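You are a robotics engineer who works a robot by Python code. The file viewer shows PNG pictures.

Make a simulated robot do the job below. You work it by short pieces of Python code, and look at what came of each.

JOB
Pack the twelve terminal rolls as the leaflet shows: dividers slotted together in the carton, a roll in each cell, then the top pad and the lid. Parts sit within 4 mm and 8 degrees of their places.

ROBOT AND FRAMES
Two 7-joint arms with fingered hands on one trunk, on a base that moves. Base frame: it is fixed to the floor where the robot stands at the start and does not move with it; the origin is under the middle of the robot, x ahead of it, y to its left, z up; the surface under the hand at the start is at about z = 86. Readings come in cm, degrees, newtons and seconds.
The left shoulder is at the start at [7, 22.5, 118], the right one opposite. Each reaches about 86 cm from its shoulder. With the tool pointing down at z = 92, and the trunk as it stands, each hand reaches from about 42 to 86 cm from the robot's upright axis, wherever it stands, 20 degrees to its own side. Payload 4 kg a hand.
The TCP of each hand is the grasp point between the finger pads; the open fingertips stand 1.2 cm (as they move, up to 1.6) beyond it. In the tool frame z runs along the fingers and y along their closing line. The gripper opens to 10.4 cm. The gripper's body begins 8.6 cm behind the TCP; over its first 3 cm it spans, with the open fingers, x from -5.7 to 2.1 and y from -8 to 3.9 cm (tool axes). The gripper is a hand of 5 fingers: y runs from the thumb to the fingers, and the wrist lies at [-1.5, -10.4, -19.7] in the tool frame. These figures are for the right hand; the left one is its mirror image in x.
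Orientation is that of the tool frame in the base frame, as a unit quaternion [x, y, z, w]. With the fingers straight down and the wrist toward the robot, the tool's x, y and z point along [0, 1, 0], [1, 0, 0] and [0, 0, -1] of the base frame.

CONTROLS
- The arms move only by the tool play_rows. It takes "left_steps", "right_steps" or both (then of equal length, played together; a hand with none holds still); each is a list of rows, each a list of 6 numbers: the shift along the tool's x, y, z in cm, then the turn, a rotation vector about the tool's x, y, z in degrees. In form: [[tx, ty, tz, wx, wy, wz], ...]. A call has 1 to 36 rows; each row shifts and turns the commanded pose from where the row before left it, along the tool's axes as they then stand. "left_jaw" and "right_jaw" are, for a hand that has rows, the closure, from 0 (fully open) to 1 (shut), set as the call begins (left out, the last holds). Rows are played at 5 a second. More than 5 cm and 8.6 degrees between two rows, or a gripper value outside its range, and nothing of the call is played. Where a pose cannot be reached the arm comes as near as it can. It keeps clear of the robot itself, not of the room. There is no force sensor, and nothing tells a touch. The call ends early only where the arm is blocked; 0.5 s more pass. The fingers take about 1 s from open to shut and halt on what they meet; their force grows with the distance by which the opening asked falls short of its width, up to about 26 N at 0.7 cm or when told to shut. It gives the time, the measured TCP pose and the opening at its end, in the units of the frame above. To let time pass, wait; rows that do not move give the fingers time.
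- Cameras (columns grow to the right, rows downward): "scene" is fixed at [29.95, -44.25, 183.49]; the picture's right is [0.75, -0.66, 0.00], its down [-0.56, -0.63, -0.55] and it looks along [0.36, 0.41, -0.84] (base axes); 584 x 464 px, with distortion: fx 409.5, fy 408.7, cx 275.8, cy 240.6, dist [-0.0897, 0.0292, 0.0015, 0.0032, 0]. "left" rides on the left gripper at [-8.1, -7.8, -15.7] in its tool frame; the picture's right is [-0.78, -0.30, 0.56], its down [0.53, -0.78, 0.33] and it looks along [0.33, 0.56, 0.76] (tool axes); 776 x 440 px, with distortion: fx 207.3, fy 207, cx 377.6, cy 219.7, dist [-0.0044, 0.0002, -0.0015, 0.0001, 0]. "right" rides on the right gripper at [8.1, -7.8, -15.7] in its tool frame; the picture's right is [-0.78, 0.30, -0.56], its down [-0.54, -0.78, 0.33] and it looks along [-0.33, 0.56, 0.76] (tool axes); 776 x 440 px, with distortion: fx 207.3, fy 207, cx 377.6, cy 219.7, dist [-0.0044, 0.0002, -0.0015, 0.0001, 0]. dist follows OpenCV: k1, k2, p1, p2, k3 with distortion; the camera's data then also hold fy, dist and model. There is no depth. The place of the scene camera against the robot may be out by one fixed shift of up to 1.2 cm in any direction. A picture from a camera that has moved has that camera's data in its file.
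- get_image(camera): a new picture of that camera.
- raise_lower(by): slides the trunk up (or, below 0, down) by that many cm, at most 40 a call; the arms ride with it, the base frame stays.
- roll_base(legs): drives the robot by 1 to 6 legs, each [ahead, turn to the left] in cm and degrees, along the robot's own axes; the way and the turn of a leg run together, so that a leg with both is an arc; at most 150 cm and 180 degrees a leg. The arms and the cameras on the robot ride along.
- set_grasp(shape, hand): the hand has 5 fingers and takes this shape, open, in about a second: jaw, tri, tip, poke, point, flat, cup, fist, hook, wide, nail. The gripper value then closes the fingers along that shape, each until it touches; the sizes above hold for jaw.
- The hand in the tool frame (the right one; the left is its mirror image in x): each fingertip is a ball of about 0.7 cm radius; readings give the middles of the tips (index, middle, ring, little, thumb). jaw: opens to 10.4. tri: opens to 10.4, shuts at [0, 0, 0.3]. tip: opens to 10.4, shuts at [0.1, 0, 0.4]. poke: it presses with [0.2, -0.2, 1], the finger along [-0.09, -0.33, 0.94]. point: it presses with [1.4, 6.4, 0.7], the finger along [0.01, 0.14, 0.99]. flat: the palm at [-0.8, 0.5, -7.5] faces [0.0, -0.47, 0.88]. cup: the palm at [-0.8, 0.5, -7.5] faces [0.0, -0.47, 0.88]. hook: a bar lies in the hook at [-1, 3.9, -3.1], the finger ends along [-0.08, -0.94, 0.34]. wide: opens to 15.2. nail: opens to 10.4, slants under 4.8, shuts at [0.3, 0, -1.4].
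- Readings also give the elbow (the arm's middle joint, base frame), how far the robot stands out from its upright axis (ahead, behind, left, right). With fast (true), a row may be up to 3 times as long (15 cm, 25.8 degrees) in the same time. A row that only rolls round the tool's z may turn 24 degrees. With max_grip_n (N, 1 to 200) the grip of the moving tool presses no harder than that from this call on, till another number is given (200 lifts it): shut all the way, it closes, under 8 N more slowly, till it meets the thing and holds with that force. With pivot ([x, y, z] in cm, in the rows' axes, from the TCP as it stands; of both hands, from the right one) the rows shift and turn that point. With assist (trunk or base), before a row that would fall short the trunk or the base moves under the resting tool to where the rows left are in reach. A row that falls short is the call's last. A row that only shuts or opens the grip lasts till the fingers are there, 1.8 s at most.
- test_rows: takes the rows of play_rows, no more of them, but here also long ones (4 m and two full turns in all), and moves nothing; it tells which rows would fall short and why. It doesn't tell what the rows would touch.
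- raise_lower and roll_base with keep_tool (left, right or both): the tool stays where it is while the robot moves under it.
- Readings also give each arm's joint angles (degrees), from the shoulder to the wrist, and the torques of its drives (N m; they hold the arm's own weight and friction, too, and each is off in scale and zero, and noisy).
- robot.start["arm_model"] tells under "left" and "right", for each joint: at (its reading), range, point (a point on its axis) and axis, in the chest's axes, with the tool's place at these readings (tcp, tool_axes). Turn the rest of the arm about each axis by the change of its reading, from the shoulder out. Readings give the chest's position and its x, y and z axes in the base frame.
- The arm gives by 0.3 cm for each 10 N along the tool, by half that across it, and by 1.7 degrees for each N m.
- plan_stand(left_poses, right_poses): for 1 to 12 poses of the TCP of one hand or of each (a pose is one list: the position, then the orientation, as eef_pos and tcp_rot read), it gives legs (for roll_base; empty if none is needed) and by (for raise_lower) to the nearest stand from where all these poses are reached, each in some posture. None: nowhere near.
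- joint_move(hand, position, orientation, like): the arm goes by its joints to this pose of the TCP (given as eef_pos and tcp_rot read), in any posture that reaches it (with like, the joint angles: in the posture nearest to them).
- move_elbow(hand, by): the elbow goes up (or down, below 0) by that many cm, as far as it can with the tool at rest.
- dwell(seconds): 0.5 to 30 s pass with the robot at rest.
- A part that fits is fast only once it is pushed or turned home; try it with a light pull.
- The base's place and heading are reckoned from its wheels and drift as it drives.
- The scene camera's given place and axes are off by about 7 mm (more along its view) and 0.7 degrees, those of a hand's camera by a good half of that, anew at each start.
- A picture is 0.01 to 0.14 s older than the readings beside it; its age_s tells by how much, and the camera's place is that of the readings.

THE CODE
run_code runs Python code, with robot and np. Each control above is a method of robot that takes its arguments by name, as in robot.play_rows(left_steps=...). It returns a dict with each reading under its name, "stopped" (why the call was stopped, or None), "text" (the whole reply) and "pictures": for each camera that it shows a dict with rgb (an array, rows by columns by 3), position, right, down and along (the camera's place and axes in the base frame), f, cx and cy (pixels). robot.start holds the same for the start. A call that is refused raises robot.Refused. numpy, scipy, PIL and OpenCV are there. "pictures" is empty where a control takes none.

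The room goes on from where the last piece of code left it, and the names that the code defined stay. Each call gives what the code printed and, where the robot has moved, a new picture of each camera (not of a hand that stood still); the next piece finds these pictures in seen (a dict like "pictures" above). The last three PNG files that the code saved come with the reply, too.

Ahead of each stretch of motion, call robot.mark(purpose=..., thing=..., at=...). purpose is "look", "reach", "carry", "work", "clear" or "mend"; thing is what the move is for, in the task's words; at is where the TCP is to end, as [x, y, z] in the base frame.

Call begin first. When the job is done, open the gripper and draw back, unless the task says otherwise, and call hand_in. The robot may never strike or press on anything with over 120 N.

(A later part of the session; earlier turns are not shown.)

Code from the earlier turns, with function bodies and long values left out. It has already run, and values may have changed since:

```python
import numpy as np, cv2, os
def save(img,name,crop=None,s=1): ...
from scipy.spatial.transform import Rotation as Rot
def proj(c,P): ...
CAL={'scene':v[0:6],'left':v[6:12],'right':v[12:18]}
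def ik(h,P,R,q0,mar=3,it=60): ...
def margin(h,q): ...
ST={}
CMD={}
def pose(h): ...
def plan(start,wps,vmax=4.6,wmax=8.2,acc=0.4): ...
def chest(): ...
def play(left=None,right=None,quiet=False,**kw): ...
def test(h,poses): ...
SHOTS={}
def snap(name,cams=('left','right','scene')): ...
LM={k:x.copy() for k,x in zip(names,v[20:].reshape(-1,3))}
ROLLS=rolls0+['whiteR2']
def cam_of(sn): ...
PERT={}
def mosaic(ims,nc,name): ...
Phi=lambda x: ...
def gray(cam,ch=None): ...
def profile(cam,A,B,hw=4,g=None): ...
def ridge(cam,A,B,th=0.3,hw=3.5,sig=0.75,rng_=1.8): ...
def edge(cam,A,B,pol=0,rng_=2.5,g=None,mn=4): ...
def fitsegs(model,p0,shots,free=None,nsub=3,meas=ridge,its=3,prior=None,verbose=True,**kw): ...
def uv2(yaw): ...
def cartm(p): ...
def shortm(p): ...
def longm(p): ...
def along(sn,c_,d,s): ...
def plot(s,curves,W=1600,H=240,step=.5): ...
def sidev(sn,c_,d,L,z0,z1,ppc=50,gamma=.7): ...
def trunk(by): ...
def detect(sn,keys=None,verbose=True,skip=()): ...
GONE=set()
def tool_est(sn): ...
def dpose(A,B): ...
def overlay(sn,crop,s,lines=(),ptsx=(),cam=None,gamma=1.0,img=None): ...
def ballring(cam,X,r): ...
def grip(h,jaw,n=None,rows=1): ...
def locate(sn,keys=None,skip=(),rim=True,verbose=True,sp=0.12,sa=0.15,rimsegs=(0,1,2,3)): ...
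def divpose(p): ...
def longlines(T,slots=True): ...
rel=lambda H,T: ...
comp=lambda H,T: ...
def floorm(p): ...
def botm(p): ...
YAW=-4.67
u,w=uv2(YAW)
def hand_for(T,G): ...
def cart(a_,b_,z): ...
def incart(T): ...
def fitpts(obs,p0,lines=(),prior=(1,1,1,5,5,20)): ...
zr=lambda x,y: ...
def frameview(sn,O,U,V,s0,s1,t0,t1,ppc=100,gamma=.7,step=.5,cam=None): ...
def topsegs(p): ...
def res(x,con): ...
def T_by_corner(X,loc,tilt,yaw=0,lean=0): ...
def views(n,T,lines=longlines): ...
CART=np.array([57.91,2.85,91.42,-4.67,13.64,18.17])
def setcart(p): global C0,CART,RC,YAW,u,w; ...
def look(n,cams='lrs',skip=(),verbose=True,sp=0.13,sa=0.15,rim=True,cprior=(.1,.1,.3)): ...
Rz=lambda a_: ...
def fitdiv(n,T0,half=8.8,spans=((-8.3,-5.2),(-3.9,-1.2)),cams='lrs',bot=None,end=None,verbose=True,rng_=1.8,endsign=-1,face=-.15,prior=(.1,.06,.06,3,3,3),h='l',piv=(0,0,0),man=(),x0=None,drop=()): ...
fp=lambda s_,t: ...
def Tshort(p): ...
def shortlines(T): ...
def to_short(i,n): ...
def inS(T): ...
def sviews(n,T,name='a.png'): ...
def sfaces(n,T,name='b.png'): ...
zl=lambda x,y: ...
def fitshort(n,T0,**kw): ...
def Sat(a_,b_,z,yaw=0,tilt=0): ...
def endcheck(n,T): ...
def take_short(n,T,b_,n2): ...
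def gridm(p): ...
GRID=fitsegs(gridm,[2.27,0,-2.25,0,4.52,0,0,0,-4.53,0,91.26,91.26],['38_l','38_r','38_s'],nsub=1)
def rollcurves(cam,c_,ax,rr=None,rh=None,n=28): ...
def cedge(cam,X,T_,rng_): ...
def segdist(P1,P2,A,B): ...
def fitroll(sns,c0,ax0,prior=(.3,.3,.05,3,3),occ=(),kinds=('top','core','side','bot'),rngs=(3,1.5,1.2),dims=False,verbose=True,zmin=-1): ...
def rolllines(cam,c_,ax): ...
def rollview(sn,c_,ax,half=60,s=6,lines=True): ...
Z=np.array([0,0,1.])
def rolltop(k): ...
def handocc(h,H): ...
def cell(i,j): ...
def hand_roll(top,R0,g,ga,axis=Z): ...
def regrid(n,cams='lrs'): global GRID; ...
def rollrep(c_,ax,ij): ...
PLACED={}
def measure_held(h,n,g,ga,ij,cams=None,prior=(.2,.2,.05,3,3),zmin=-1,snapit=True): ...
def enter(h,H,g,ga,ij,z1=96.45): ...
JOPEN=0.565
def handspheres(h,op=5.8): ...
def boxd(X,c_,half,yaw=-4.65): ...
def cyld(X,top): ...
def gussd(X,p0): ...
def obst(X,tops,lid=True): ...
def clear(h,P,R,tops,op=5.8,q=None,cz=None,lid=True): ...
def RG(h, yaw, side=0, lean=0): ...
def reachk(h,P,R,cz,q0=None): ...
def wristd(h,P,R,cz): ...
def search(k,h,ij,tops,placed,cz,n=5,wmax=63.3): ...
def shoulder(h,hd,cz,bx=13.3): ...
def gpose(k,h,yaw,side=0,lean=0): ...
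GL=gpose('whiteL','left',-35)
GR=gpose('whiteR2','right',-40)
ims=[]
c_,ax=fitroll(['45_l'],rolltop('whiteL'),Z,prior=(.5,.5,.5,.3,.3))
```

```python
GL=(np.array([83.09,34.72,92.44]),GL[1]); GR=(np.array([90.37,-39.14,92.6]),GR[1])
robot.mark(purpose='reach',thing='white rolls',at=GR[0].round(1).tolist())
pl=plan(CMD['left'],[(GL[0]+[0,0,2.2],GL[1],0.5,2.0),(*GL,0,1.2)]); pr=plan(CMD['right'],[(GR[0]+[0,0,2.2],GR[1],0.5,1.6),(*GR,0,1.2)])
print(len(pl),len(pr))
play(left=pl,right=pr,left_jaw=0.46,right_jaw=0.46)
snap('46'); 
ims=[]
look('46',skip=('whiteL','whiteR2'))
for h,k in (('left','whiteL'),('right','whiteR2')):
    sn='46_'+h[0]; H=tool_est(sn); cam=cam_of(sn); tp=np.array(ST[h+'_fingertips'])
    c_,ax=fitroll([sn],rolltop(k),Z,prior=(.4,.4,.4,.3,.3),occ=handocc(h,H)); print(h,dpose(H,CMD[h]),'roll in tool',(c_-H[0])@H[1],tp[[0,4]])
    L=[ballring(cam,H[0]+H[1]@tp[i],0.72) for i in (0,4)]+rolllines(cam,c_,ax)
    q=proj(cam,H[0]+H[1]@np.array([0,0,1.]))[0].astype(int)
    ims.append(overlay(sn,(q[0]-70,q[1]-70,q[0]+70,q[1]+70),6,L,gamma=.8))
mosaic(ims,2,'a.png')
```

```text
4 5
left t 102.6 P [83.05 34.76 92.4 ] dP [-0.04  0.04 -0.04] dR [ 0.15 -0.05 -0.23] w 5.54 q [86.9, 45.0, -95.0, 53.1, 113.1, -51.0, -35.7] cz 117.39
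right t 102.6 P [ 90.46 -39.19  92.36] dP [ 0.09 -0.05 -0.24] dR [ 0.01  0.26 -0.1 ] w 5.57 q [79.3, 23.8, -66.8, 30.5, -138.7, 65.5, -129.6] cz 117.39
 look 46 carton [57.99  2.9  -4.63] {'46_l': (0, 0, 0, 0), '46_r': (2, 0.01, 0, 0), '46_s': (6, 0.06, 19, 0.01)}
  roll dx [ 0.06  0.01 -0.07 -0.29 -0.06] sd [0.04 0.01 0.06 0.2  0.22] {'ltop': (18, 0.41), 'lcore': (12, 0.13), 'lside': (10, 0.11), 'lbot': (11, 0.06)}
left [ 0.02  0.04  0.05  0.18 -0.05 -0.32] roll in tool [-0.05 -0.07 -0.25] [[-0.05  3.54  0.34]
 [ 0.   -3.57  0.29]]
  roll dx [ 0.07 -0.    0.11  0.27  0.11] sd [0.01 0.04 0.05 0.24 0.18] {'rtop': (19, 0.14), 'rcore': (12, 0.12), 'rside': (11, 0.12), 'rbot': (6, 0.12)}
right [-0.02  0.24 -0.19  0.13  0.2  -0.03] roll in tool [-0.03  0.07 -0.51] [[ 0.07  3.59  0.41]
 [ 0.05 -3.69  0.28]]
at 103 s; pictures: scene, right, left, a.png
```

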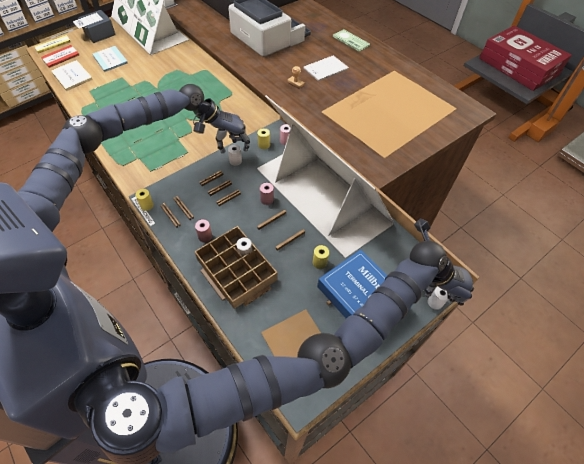

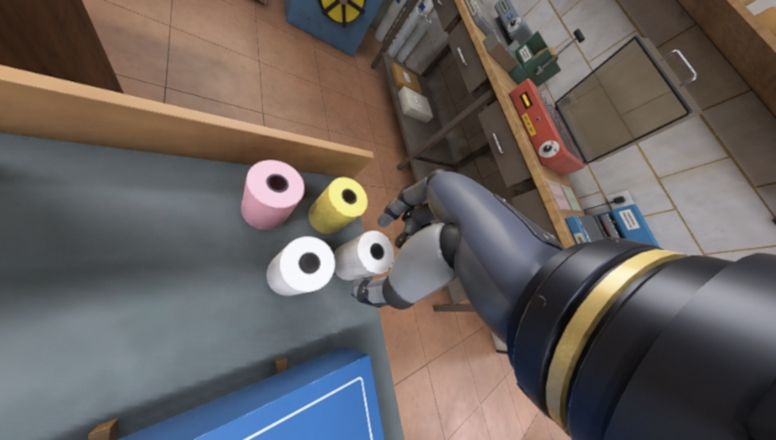

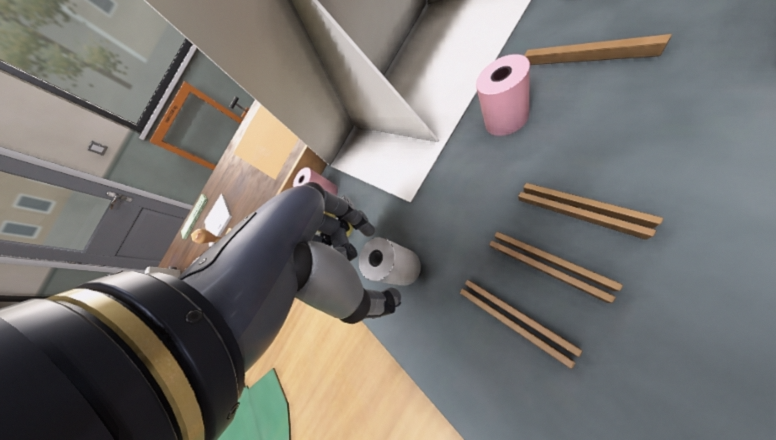

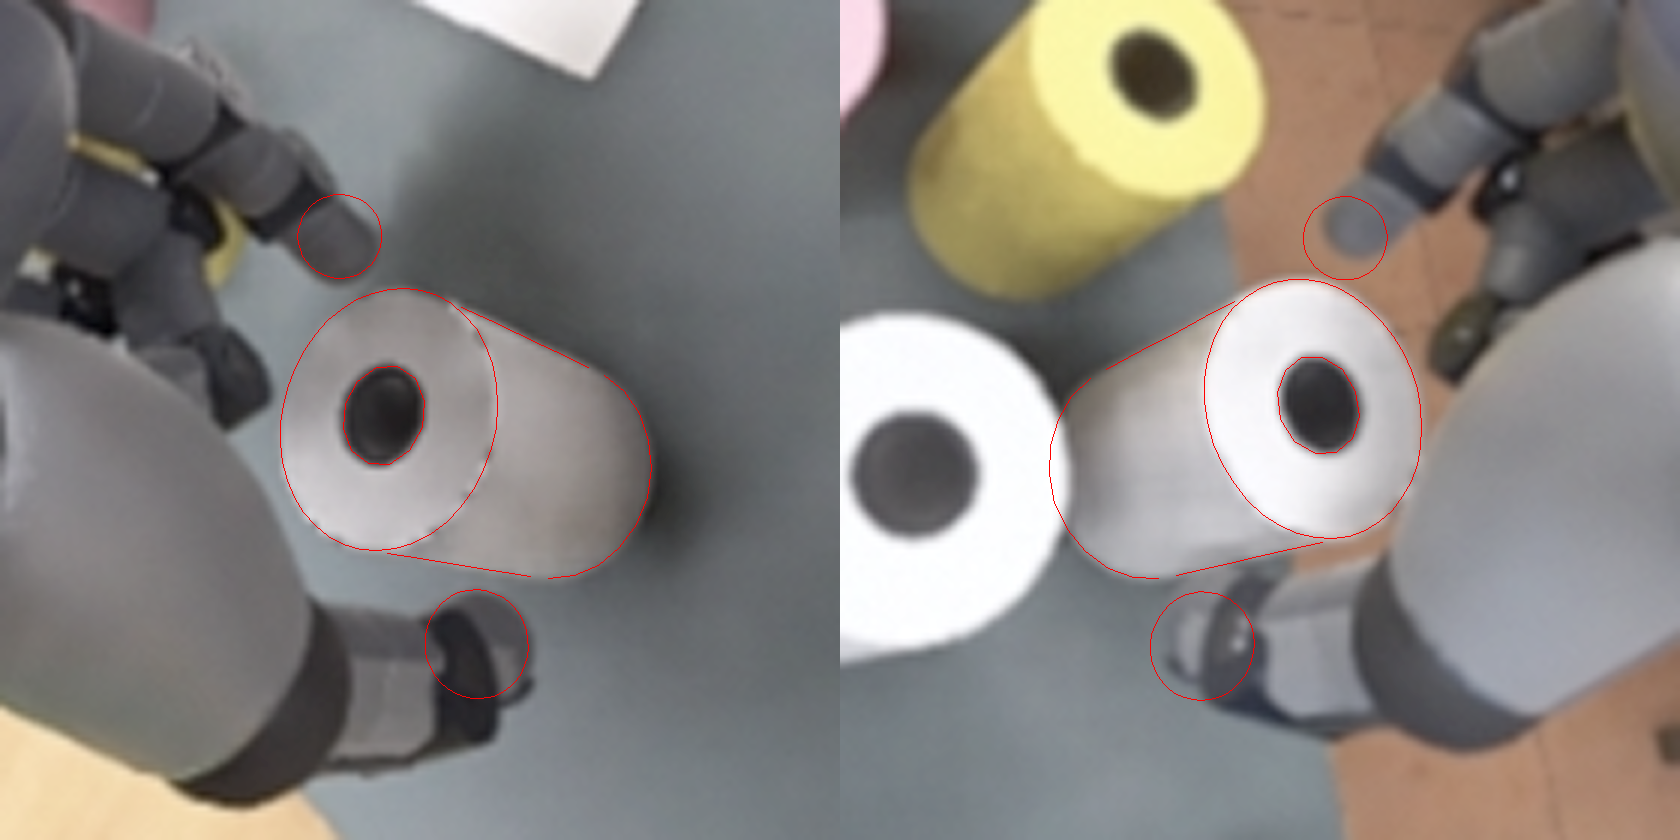

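```python
GONE|={'whiteL','whiteR2'}
play(left=[CMD['left']],right=[CMD['right']],left_jaw=1.0,right_jaw=1.0,max_grip_n=8)
snap('47'); look('47')
HELD={}
ims=[]
for h,k in (('left','whiteL'),('right','whiteR2')):
    sn='47_'+h[0]; H=tool_est(sn); cam=cam_of(sn); tp=np.array(ST[h+'_fingertips'])
    c_,ax=fitroll([sn],rolltop(k),Z,prior=(.4,.4,.3,3,3),occ=handocc(h,H)); HELD[h]=((c_-H[0])@H[1],ax@H[1]); print(h,dpose(H,CMD[h]),'roll in tool',HELD[h],tp[[0,4]])
    L=[ballring(cam,H[0]+H[1]@tp[i],0.72) for i in (0,4)]+rolllines(cam,c_,ax)
    q=proj(cam,H[0]+H[1]@np.array([0,0,1.]))[0].astype(int)
    ims.append(overlay(sn,(q[0]-70,q[1]-70,q[0]+70,q[1]+70),6,L,gamma=.8))
mosaic(ims,2,'a.png')
```

```text
left t 104.3 P [83.03 34.79 92.27] dP [-0.06  0.07 -0.17] dR [ 0.1   0.05 -0.23] w 3.23 q [86.8, 45.1, -94.9, 53.1, 113.1, -51.0, -35.7] cz 117.4
right t 104.3 P [ 90.47 -39.16  92.4 ] dP [ 0.1  -0.02 -0.2 ] dR [-0.05  0.1  -0.1 ] w 3.52 q [79.3, 23.8, -66.8, 30.5, -138.8, 65.5, -129.6] cz 117.4
 look 47 carton [57.99  2.89 -4.64] {'47_l': (1, 0.0, 0, 0), '47_r': (2, 0.02, 0, 0), '47_s': (6, 0.05, 19, 0.01)}
  roll dx [-0.03  0.08 -0.12 -0.29  0.69] sd [0.06 0.01 0.08 0.21 0.38] {'ltop': (10, 0.4), 'lcore': (12, 0.15), 'lside': (9, 0.12), 'lbot': (10, 0.08)}
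left [-0.03  0.05  0.01  0.21 -0.04 -0.38] roll in tool (array([-0.02, -0.13, -0.25]), array([ 0.01,  0.01, -1.  ])) [[-0.08  2.22  0.35]
 [-0.02 -2.67  0.35]]
  roll dx [ 0.14 -0.09  0.1   0.81  0.51] sd [0.02 0.04 0.06 0.29 0.22] {'rtop': (14, 0.1), 'rcore': (12, 0.13), 'rside': (9, 0.1), 'rbot': (6, 0.07)}
right [-0.01  0.27 -0.14  0.08  0.18  0.04] roll in tool (array([-0.08,  0.19, -0.45]), array([-0.01,  0.01, -1.  ])) [[ 0.04  2.29  0.4 ]
 [ 0.02 -2.6   0.3 ]]
at 104 s; pictures: scene, right, left, a.png
```

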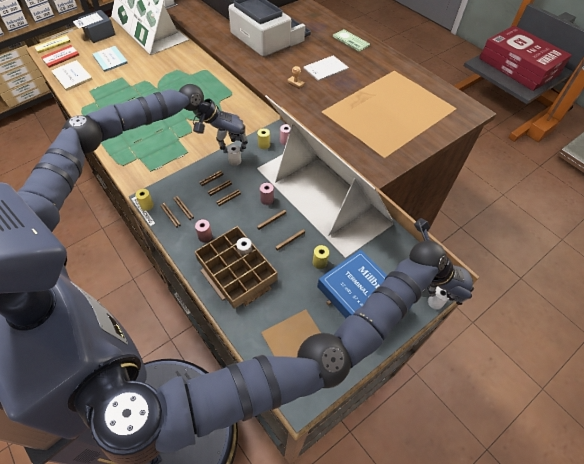

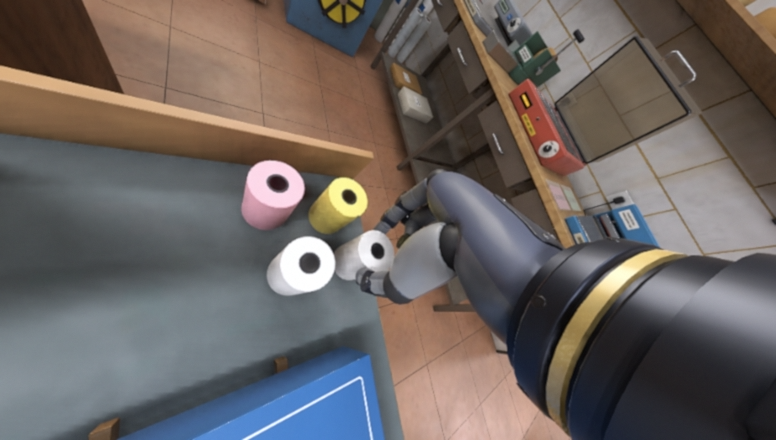

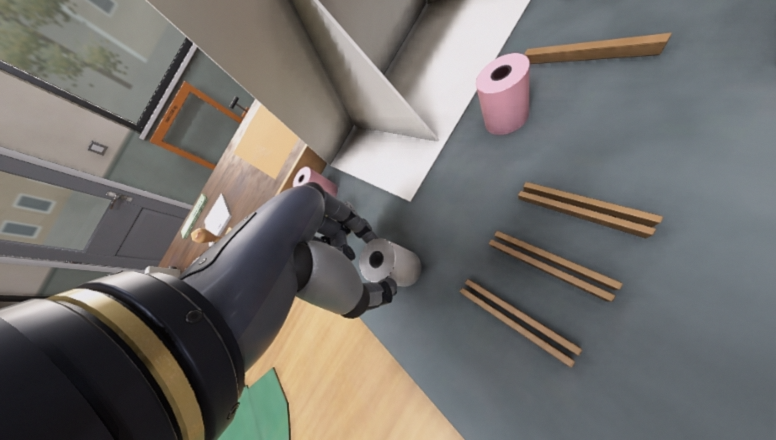

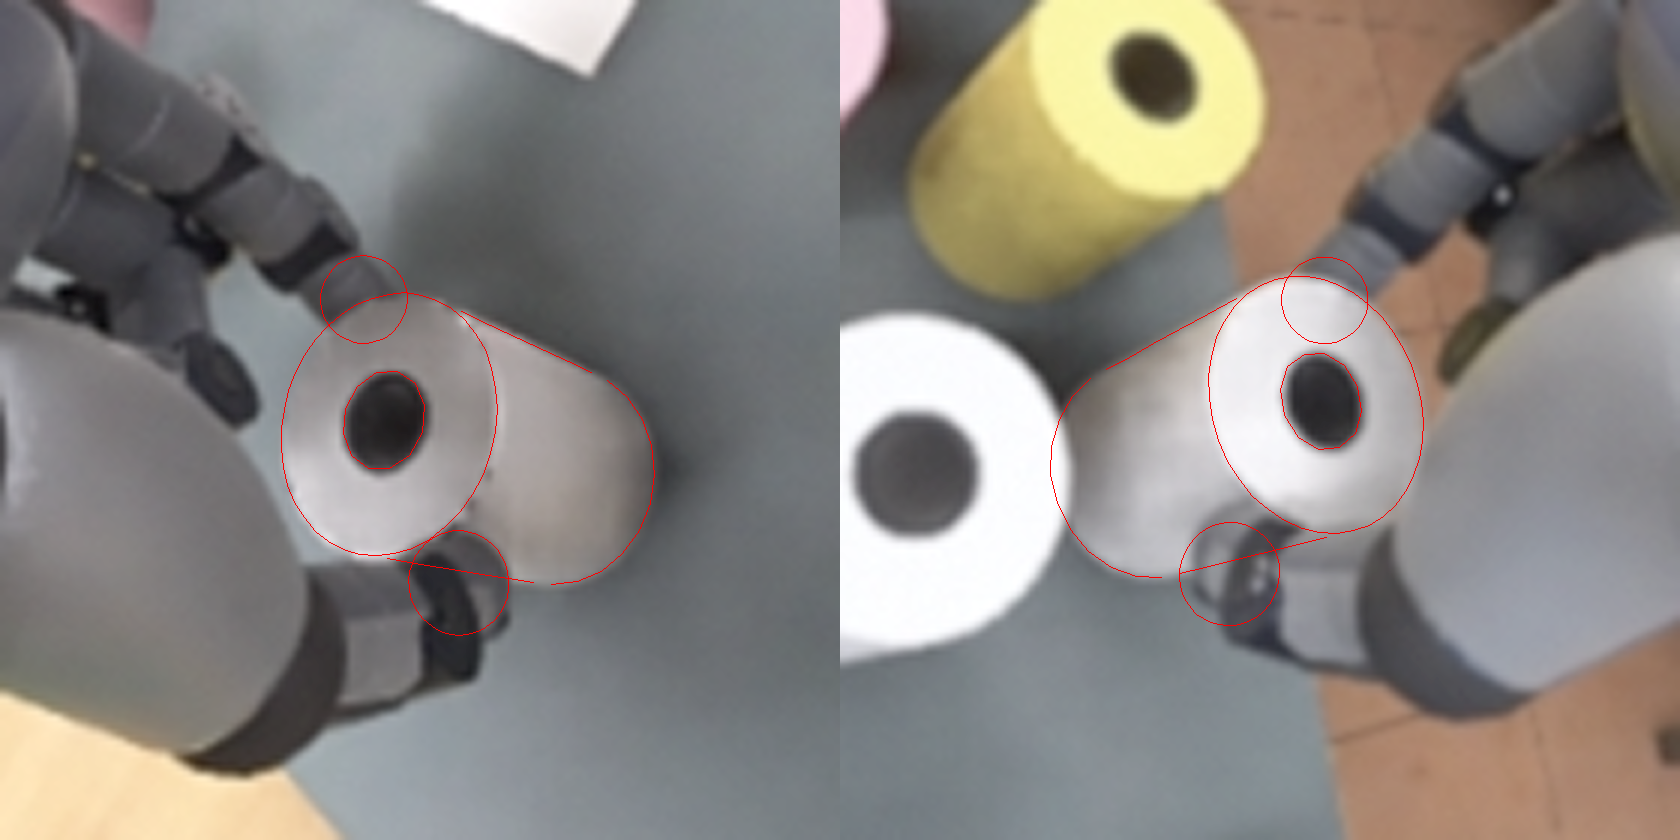

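```python
def tops(skip=()):
    t={k:rolltop(k) for k in ROLLS if k not in GONE and k not in skip}; t.update({k:v for k,v in PLACED.items() if k not in skip}); return t
def chk(h,poses,op=5.8,skip=(),held=None,verbose=True,q=None,cz=None):
    o,Rc=chest(); q=np.array(ST[h+'_joint angles'],float) if q is None else q; T=tops(skip); out=[]; we=0; mm=99; hr=(99,''); dq=0
    cz=o[2] if cz is None else cz
    for P,R in poses:
        q2,e=ik(h,Rc.T@(P-[o[0],o[1],cz]),Rc.T@R,q,mar=1); dq=max(dq,abs(q2-q).max()); q=q2; we=max(we,e); mm=min(mm,margin(h,q))
        out.append(clear(h,P,R,T,op,q,cz))
        if held is not None:
            c_=P+R@held[0]; b_=c_-R@held[1]*5.7; X=np.array([b_+2*np.array([np.cos(t),np.sin(t),0]) for t in np.arange(12)*np.pi/6])
            D={k:d.min() for k,d in obst(X,T).items() if k!='table'}; k=min(D,key=D.get); hr=min(hr,(round(D[k],2),k))
    if verbose: print(h,len(poses),'rows; ik',round(we,2),'margin',round(mm,1),'dq',round(dq,1),'clear',min(out),'end',out[-1],'held',hr if held is not None else '','q',q.round())
    return q
def mutual(pl,pr):
    N=max(len(pl),len(pr)); sl=handspheres('left'); sr=handspheres('right'); m=99
    for i in range(N):
        A=pl[min(i,len(pl)-1)]; B=pr[min(i,len(pr)-1)]
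        X=A[0]+sl[:,:3]@A[1].T; Y=B[0]+sr[:,:3]@B[1].T
        m=min(m,(np.linalg.norm(X[:,None]-Y[None],axis=2)-sl[:,3][:,None]-sr[:,3][None]).min())
    return round(m,1)
def Rplace(h,side=0): return RG(h,YAW+(-45 if h=='left' else 45),side)
def above(h,ij,z=97.5,side=0): return hand_roll(cart(*cell(*ij)[0],z),Rplace(h,side),*HELD[h])
def up(T,dz): return T[0]+[0,0,dz],T[1]
print(YAW)
A=above('right',(0,2))
pr=plan(CMD['right'],[(*up(CMD['right'],1.5),0.5,1.0),(*up(CMD['right'],9.5),3,3.0),(*up(A,3.6),2.5,4.6),(*A,0,1.5)])
W=hand_roll(cart(4.5,22,100),Rplace('left'),*HELD['left'])
pl=plan(CMD['left'],[(*up(CMD['left'],1.5),0.5,1.0),(*up(CMD['left'],7.5),4,2.5),(*W,0,2.2)])
chk('right',pr,4,held=HELD['right']); chk('left',pl,4,held=HELD['left']); print(mutual(pl,pr)); print(test('right',pr)); print(test('left',pl))
```

```text
-4.638999084247424
right 17 rows; ik 0.01 margin 25.3 dq 17.2 clear (np.float64(1.92), 'yelR') end (np.float64(3.07), '(0, 1)') held (np.float64(0.38), 'carton') q [  71.   29.  -70.  114. -125.   77. -140.]
left 14 rows; ik 0.01 margin 34.1 dq 7.2 clear (np.float64(5.09), 'table') end (np.float64(9.3), 'pink1') held (np.float64(5.77), 'pink1') q [101.  68. -99. 110.  99. -52. -10.]
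14.2
every row is in reach
right fingertips at the last pose, as now bent (base frame): [[64.0, 1.7, 96.6], [62.5, -0.8, 102.3], [63.3, -2.2, 103.0], [63.9, -3.1, 103.6], [60.3, -1.5, 96.7]]
every row is in reach
left fingertips at the last pose, as now bent (base frame): [[65.9, 22.7, 99.3], [64.7, 25.3, 105.0], [65.8, 26.5, 105.9], [66.5, 27.2, 106.5], [62.6, 26.5, 99.4]]
at 104 s; pictures: scene
```

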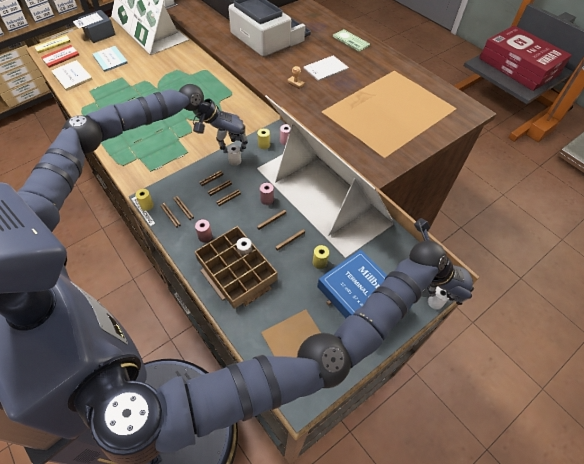

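```python
CMD['left']=(CMD['left'][0]+[-.04,.05,-.05],Rot.from_rotvec(np.radians([.13,0,-.27])).as_matrix()@CMD['left'][1])
A=above('right',(0,2),97.8); A=(A[0]-w*0.3,A[1])
pr=plan(CMD['right'],[(*up(CMD['right'],1.5),0.5,1.0),(*up(CMD['right'],9.5),3,3.0),(*up(A,4.2),2.2,4.6),(*A,0,1.2)])
pl=plan(CMD['left'],[(*up(CMD['left'],1.5),0.5,1.0),(*up(CMD['left'],7.5),4,2.5),(*W,0,2.0)])
robot.mark(purpose='carry',thing='white roll',at=A[0].round(1).tolist())
play(left=pl,right=pr)
H,c_,ax,g,ga,e=measure_held('right','48',*HELD['right'],(0,2),prior=(.2,.2,.15,3,3))
print(g,ga)
c2,ax2=fitroll(['48_l'],c_,ax,prior=(.3,.3,.3,3,3)); rollrep(c2,ax2,(0,2))
def gridlines(): return [list(s) for s in gridm(GRID)]+[list(s) for s in cartm(CART)]
def view2(sn,c_,ax,half=60,s=7):
    cam=cam_of(sn); q=proj(cam,c_-ax*4)[0].astype(int); H_,W_=cam['rgb'].shape[:2]
    x0=int(np.clip(q[0]-half,0,W_-2*half)); y0=int(np.clip(q[1]-half,0,H_-2*half))
    return overlay(sn,(x0,y0,x0+2*half,y0+2*half),s,rolllines(cam,c_,ax)+gridlines(),gamma=.85)
mosaic([view2('48_r',c_,ax),view2('48_l',c_,ax)],2,'a.png')
```

```text
left t 108.3 P [64.6  24.39 99.82] dP [0.25 0.02 0.06] dR [-0.11  0.29  0.39] w 3.22 q [101.7, 67.8, -100.4, 109.6, 99.7, -52.1, -9.9] cz 117.34
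right t 108.3 P [62.18 -0.08 97.15] dP [ 0.06  0.04 -0.2 ] dR [-0.08 -0.04 -0.26] w 3.48 q [71.4, 29.5, -70.1, 115.0, -125.2, 77.1, -139.9] cz 117.34
 look 48 carton [57.98  2.9  -4.69] {'48_l': (2, 0.02, 18, 0.05), '48_r': (4, 0.12, 18, 0.06), '48_s': (8, 0.05, 14, 0.03)}
  hand-cmd [-0.17 -0.15 -0.24  0.02 -0.13 -0.34]
  roll dx [0.01 0.   0.01 0.1  0.25] sd [0.04 0.01 0.06 0.22 0.24] {'rtop': (12, 0.15), 'rcore': (12, 0.16), 'rside': (9, 0.09), 'rbot': (10, 0.07)}
  top [ 4.41 -2.76 97.56] bottom-cell [-0.14 -0.46] bottom z 91.86 tilt [ 0.13 -0.11] cell [ 4.54 -2.29] [4.25 4.23]
[-0.09  0.2  -0.46] [-0.01  0.01 -1.  ]
  roll dx [ 0.02  0.11  0.01 -0.51 -0.36] sd [0.02 0.06 0.05 0.29 0.21] {'ltop': (28, 0.14), 'lcore': (12, 0.18), 'lside': (15, 0.14), 'lbot': (10, 0.13)}
  top [ 4.42 -2.65 97.57] bottom-cell [-0.1 -0.4] bottom z 91.87 tilt [-0.27  0.37] cell [ 4.54 -2.29] [4.25 4.23]
at 108 s; pictures: scene, right, left, a.png
```

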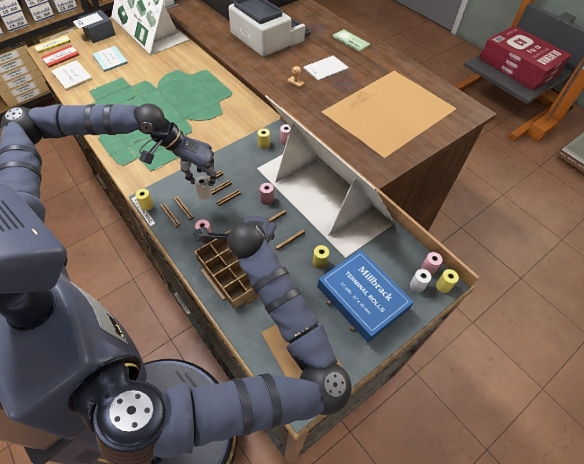

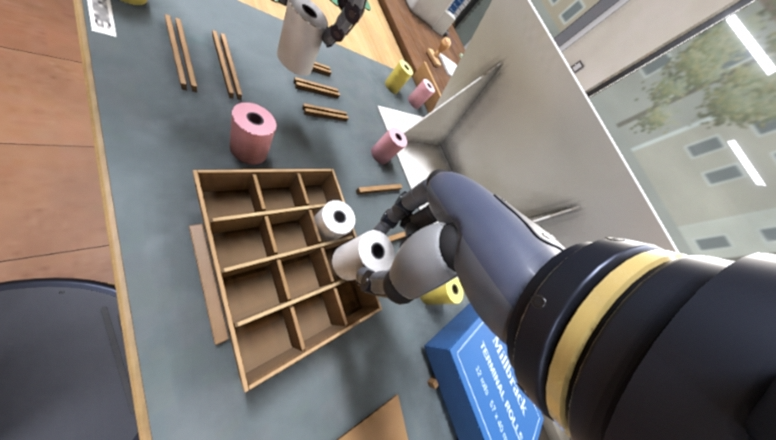

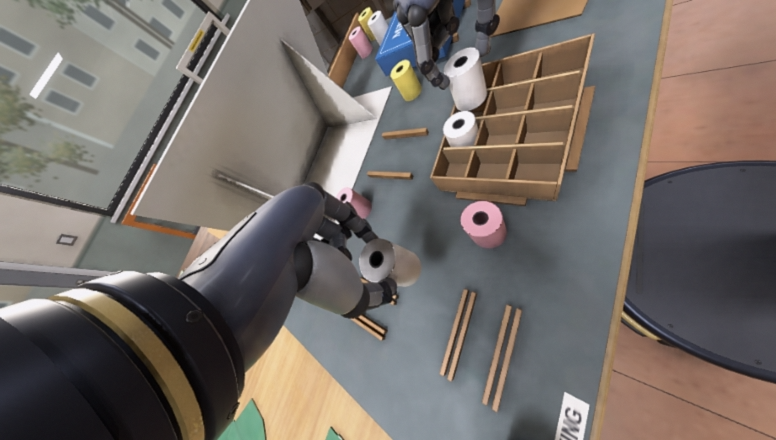

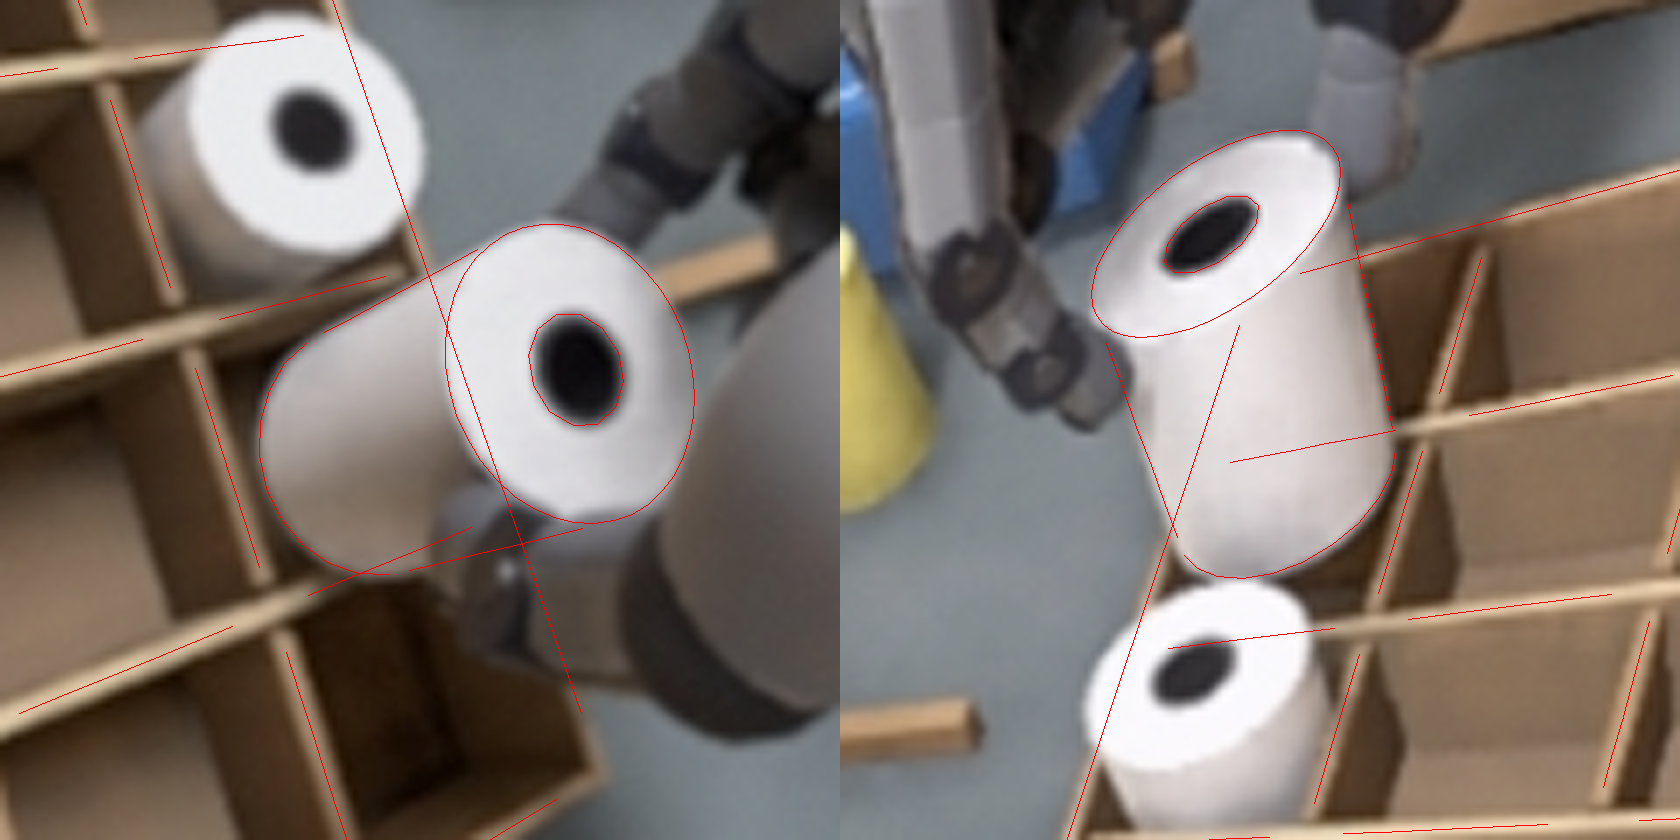

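```python
def measure2(h,n,ij,prior=(.2,.2,.15,3,3),zmin=-1,snapit=True,other=True):
    if snapit: snap(n)
    look(n,verbose=True); regrid(n); sn=n+'_'+h[0]; H=tool_est(sn); print('  hand-cmd',dpose(H,CMD[h]))
    g,ga=HELD[h]; occ=handocc(h,H)+[(X-Z*1.8,X-Z*5,2.15) for X in PLACED.values()]
    sns=[sn]; so=n+('_l' if h=='right' else '_r'); c0=H[0]+H[1]@g
    if other:
        cam=cam_of(so); q=proj(cam,c0)[0]; nrim=0
        if np.linalg.norm(cam['position']-c0)<38 and 30<q[0]<746 and 30<q[1]<410: sns.append(so)
    c_,ax=fitroll(sns,c0,H[1]@ga,occ=occ,prior=prior,zmin=zmin); e=rollrep(c_,ax,ij)
    HELD[h]=((c_-H[0])@H[1],ax@H[1]); print('  held',HELD[h])
    mosaic([view2(s,c_,ax) for s in sns],2,'a.png')
    return H,c_,ax,e
def tiltdeg(ax): return np.degrees(np.arccos(min(1,ax[2])))
def lower(h,H,c_,ax,ij,zend=93.12):
    cc,_=cell(*ij); CMD[h]=H; g,ga=HELD[h]
    B=hand_roll(cart(*cc,zend),H[1],g,ga)
    play(**{h:plan(CMD[h],[(*B,0,0.9)])})
H,c_,ax,e=measure2('right','48',(0,2),snapit=False)
enter('right',H,*HELD['right'],(0,2))
H,c_,ax,e=measure2('right','49',(0,2),prior=(.2,.2,.3,3,3),zmin=91.5)
if c_[2]<96.7 and tiltdeg(ax)<3:
    lower('right',H,c_,ax,(0,2))
    H,c_,ax,e=measure2('right','50',(0,2),prior=(.2,.2,.3,1,1),zmin=91.5)
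```

```text
look 48 carton [57.98  2.9  -4.69] {'48_l': (2, 0.02, 18, 0.04), '48_r': (4, 0.12, 18, 0.06), '48_s': (8, 0.05, 14, 0.05)}
  hand-cmd [-0.17 -0.16 -0.24  0.02 -0.13 -0.34]
  roll dx [ 0.06  0.01 -0.06  0.1   0.09] sd [0.01 0.01 0.01 0.21 0.17] {'rtop': (12, 0.13), 'rcore': (12, 0.16), 'rside': (9, 0.09), 'rbot': (10, 0.19), 'ltop': (18, 0.29), 'lcore': (12, 0.16), 'lside': (14, 0.14), 'lbot': (10, 0.14)}
  top [ 4.46 -2.75 97.5 ] bottom-cell [-0.08 -0.45] bottom z 91.8 tilt [-0.02 -0.13] cell [ 4.54 -2.29] [4.25 4.23]
  held (array([-0.11,  0.24, -0.39]), array([-0.01,  0.01, -1.  ]))
right t 109.5 P [62.37  0.35 96.51] dP [0.3  0.17 0.46] dR [-0.13 -0.   -0.08] w 3.48 q [70.8, 28.8, -70.9, 114.0, -126.3, 76.4, -139.8] cz 117.34
 look 49 carton [57.98  2.9  -4.7 ] {'49_l': (2, 0.04, 16, 0.04), '49_r': (3, 0.07, 18, 0.05), '49_s': (8, 0.05, 14, 0.05)}
  hand-cmd [ 0.14 -0.04  0.23  0.11 -0.03 -0.04]
  roll dx [-0.   -0.01  0.02  0.72  0.44] sd [0.01 0.01 0.01 0.27 0.23] {'rtop': (12, 0.16), 'rcore': (12, 0.1), 'rside': (8, 0.04), 'ltop': (17, 0.19), 'lcore': (12, 0.17), 'lside': (11, 0.11)}
  top [ 4.69 -2.32 96.7 ] bottom-cell [0.1  0.05] bottom z 91.0 tilt [ 0.48 -0.79] cell [ 4.54 -2.29] [4.25 4.22]
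  held (array([-0.12,  0.23, -0.42]), array([-0.02,  0.01, -1.  ]))
at 110 s; pictures: scene, right, a.png
```

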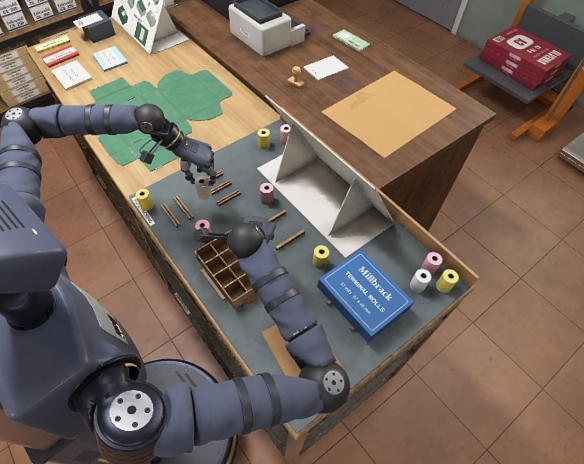

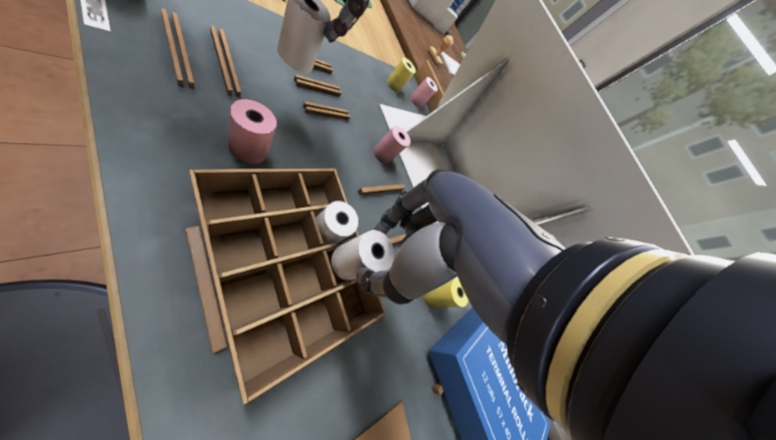

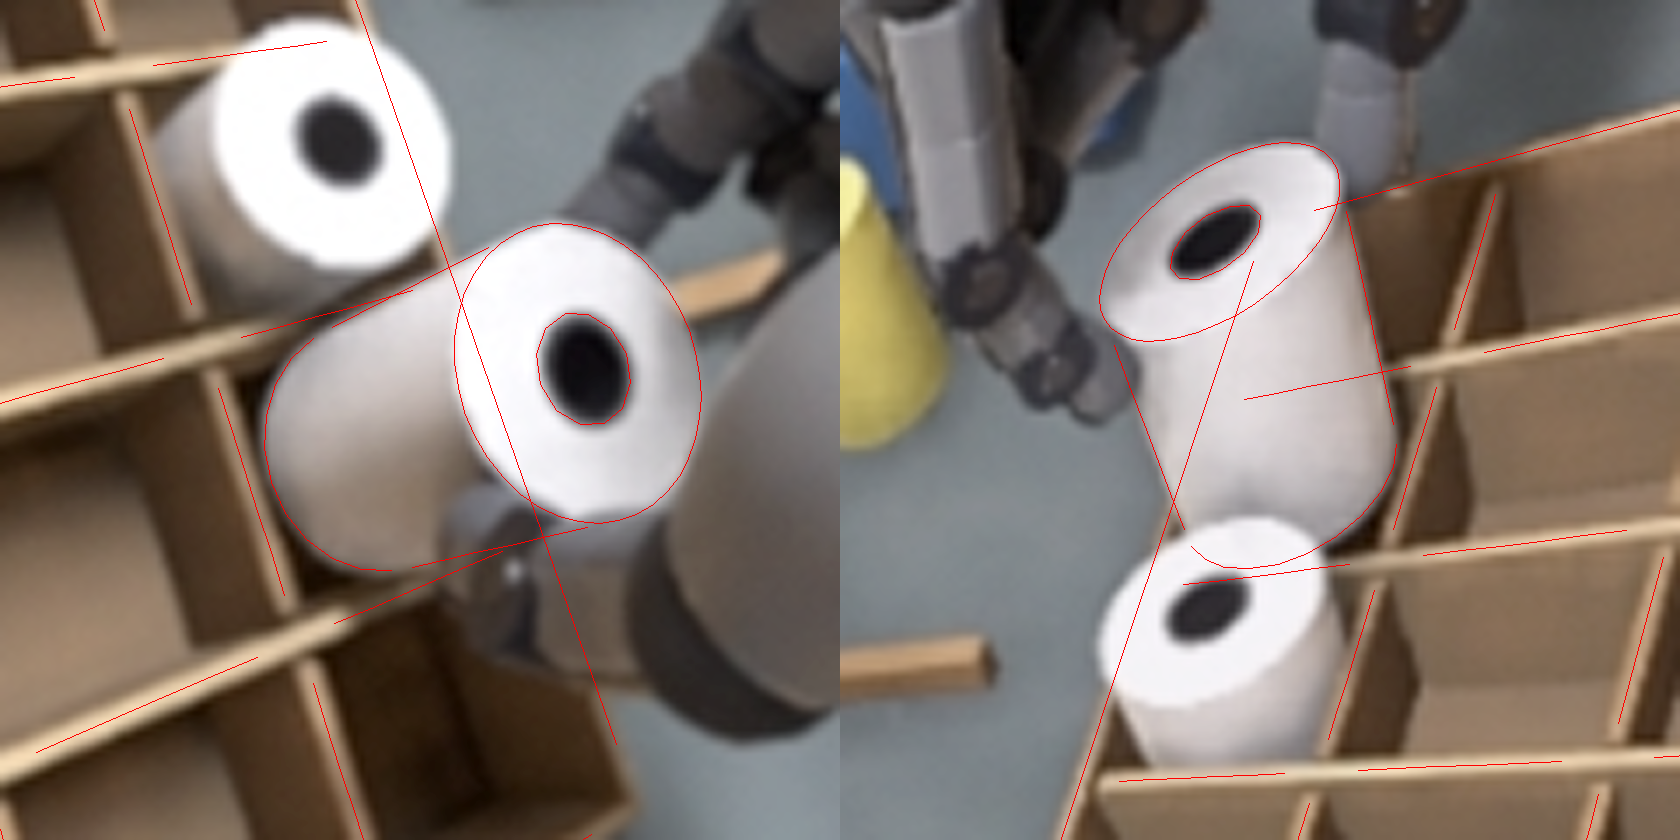

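```python
def lower(h,H,ij,zend=93.12,k=0.6):
    cc,_=cell(*ij); CMD[h]=(CMD[h][0]+k*(H[0]-CMD[h][0]),CMD[h][1]); g,ga=HELD[h]
    B=hand_roll(cart(*cc,zend),CMD[h][1],g,Z@CMD[h][1] if tiltdeg(CMD[h][1]@ga)<1.0 else ga)
    play(**{h:plan(CMD[h],[(*B,0,0.9)])})
lower('right',H,(0,2))
H,c_,ax,e=measure2('right','50',(0,2),prior=(.2,.2,.3,1,1),zmin=91.5)
```

```text
right t 110.7 P [62.22  0.53 92.65] dP [ 0.15  0.35 -0.05] dR [0.12 0.01 0.54] w 3.48 q [67.0, 29.2, -72.6, 113.5, -130.2, 73.4, -140.4] cz 117.09
 look 50 carton [57.98  2.89 -4.65] {'50_l': (2, 0.03, 16, 0.03), '50_r': (2, 0.09, 17, 0.05), '50_s': (9, 0.06, 13, 0.04)}
  hand-cmd [-0.01  0.02 -0.05  0.34  0.09  0.51]
  roll dx [-0.02  0.01  0.03 -1.58 -0.08] sd [0.01 0.01 0.02 0.51 0.48] {'rtop': (14, 0.27), 'rcore': (12, 0.13), 'rside': (2, 0.16), 'ltop': (18, 0.15), 'lcore': (12, 0.13), 'lside': (2, 0.42)}
  top [ 4.52 -2.26 93.1 ] bottom-cell [-0.06 -0.01] bottom z 87.41 tilt [0.42 0.57] cell [ 4.53 -2.3 ] [4.27 4.22]
  held (array([-0.1 ,  0.22, -0.45]), array([-0.  ,  0.03, -1.  ]))
at 111 s; pictures: scene, right, a.png
```

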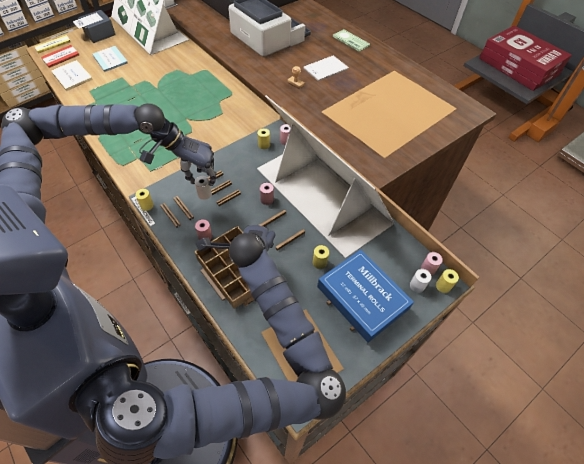

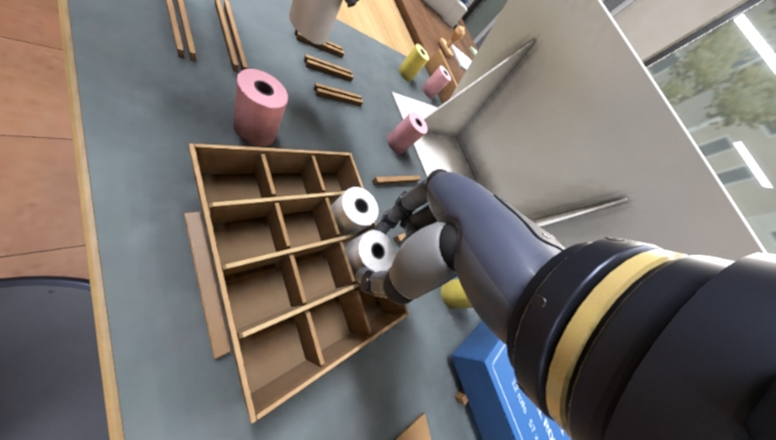

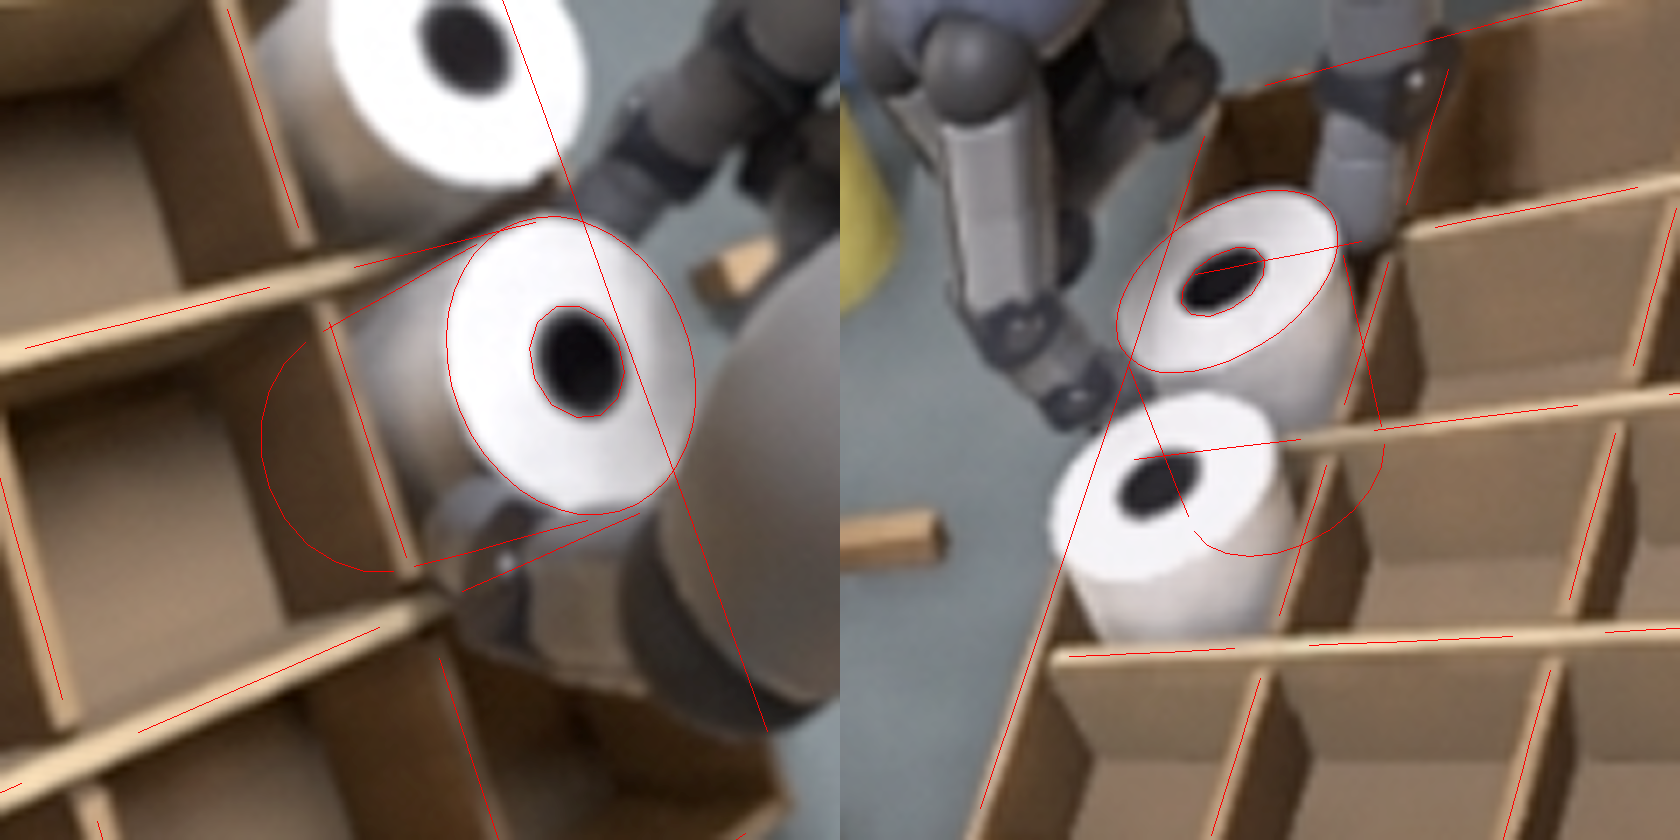

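```python
rv=lambda v_:Rot.from_rotvec(np.radians(v_)).as_matrix()
TRUE={'right':(CMD['right'][0]+[.086,.184,.10],rv([-.02,.13,.34])@CMD['right'][1]),'left':(CMD['left'][0]+[.12,0,.03],rv([-.05,.14,.2])@CMD['left'][1])}
_play=play
def play(left=None,right=None,**kw):
    c0=dict(CMD); r=_play(left=left,right=right,**kw)
    for h in CMD:
        Rr=c0[h][1].T@CMD[h][1]; t=c0[h][1].T@(CMD[h][0]-c0[h][0]); TRUE[h]=(TRUE[h][0]+TRUE[h][1]@t,TRUE[h][1]@Rr)
    return r
def unsync(h,off=(0,0,0)): CMD[h]=(TRUE[h][0]+off,TRUE[h][1])
for n in ('48','49','50'): print(dpose(tool_est(n+'_l'),TRUE['left']))
print(dpose(tool_est('50_r'),TRUE['right']))
BALL={'left':np.array([-.02,-.13,.38]),'right':np.array([-.08,.19,.30])}
def gpose2(top,h,R): return top+[0,0,-.72]-R@BALL[h],R
OFFC={'right':np.array([-.1,-.17,-.13]),'left':np.mean([dpose(tool_est(n+'_l'),TRUE['left'])[:3] for n in ('48','49','50')],0)}
OFFR=np.array([-.03,.27,-.12])
for k in ('whiteR','yelR','pinkR'): LM[k][:2]+=[-.02,.04]
for yaw in (-20,-25,-28,-32,-36,-40):
    G=gpose2(rolltop('whiteR'),'right',RG('right',yaw)); print(yaw,[clear('right',*G,tops(['whiteR']),op) for op in (5.2,5.5)])
```

```text
[-0.   -0.07  0.07 -0.01  0.18  0.07]
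[ 0.   -0.07  0.09  0.01  0.16  0.07]
[-0.02 -0.08  0.1  -0.01  0.17  0.12]
[-0.09 -0.16 -0.15  0.36 -0.04  0.17]
-20 [(np.float64(0.61), 'pinkR'), (np.float64(0.55), 'pinkR')]
-25 [(np.float64(0.84), 'pinkR'), (np.float64(0.79), 'pinkR')]
-28 [(np.float64(0.99), 'pinkR'), (np.float64(0.95), 'pinkR')]
-32 [(np.float64(0.93), 'yelR'), (np.float64(0.8), 'yelR')]
-36 [(np.float64(0.81), 'yelR'), (np.float64(0.67), 'yelR')]
-40 [(np.float64(0.7), 'yelR'), (np.float64(0.57), 'yelR')]
at 111 s; pictures: none, as the robot has not moved
```

```python
def release(h,ij):
    robot.mark(purpose='clear',thing='roll',at=(CMD[h][0]+[0,0,4]).round(1).tolist())
    play(**{h:[CMD[h]],h+'_jaw':JOPEN},quiet=True); PLACED[ij]=cart(*cell(*ij)[0],93.11); print('released',ST[h+'_gripper_width'])
def tocell(h,ij,bias=(0,0),z=97.65,side=0,wait=0,zhi=3.0,v=3.5):
    unsync(h,OFFC[h]); A=above(h,ij,z,side); A=(A[0]+u*bias[0]+w*bias[1],A[1])
    return [CMD[h]]*wait+plan(CMD[h],[(*up(A,zhi),2.0,v),(*A,0,1.0)])
release('right',(0,2))
unsync('right',OFFR); GR=gpose2(rolltop('whiteR'),'right',RG('right',-30))
pr=plan(CMD['right'],[(*up(CMD['right'],1.8),0.5,0.9),(*up(CMD['right'],6.5),3,3.0),(*up(GR,7),3,4.6),(*up(GR,3.0),0,2.0)])
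pl=tocell('left',(0,0),(0,.12),wait=5)
chk('right',pr[2:],4.6,skip=[(0,2)]); chk('left',pl,4,held=HELD['left']); m=mutual(pl,pr); print(m)
assert m>5
robot.mark(purpose='carry',thing='white roll',at=pl[-1][0].round(1).tolist())
play(left=pl,right=pr)
H,c_,ax,e=measure2('left','51',(0,0))
```

```text
released 4.49
right 13 rows; ik 0.02 margin 26.3 dq 14.1 clear (np.float64(1.64), 'whiteR') end (np.float64(1.64), 'whiteR') held  q [  80.   25.  -66.   42. -138.   70. -132.]
left 13 rows; ik 0.01 margin 28.4 dq 6.7 clear (np.float64(3.45), '(0, 1)') end (np.float64(3.45), '(0, 1)') held (np.float64(0.53), 'carton') q [ 101.   48. -103.  116.   80.  -47.   23.]
13.8
left t 115.6 P [63.25  9.37 97.32] dP [ 0.08  0.03 -0.09] dR [-0.35 -0.04 -0.11] w 3.31 q [100.0, 48.2, -102.8, 115.6, 79.3, -47.1, 23.0] cz 117.33
right t 115.6 P [ 90.76 -32.82  95.29] dP [ 0.2  -0.18 -0.1 ] dR [0.04 0.16 0.16] w 4.52 q [80.2, 24.1, -66.6, 40.7, -136.8, 68.9, -132.7] cz 117.33
 look 51 carton [57.99  2.9  -4.64] {'51_l': (3, 0.12, 16, 0.02), '51_r': (1, 0.01, 0, 0), '51_s': (7, 0.16, 16, 0.05)}
  hand-cmd [ 0.04 -0.04  0.12 -0.17 -0.02 -0.19]
  roll dx [ 0.04  0.02 -0.04 -0.12  0.77] sd [0.05 0.02 0.08 0.25 0.31] {'ltop': (10, 0.29), 'lcore': (12, 0.12), 'lside': (8, 0.21), 'lbot': (11, 0.11)}
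  top [ 4.62  6.9  97.74] bottom-cell [-0.01  0.07] bottom z 92.04 tilt [0.72 0.35] cell [4.55 6.8 ] [4.23 4.27]
  held (array([ 0.02, -0.12, -0.21]), array([ 0.03,  0.01, -1.  ]))
at 116 s; pictures: scene, right, left, a.png
```

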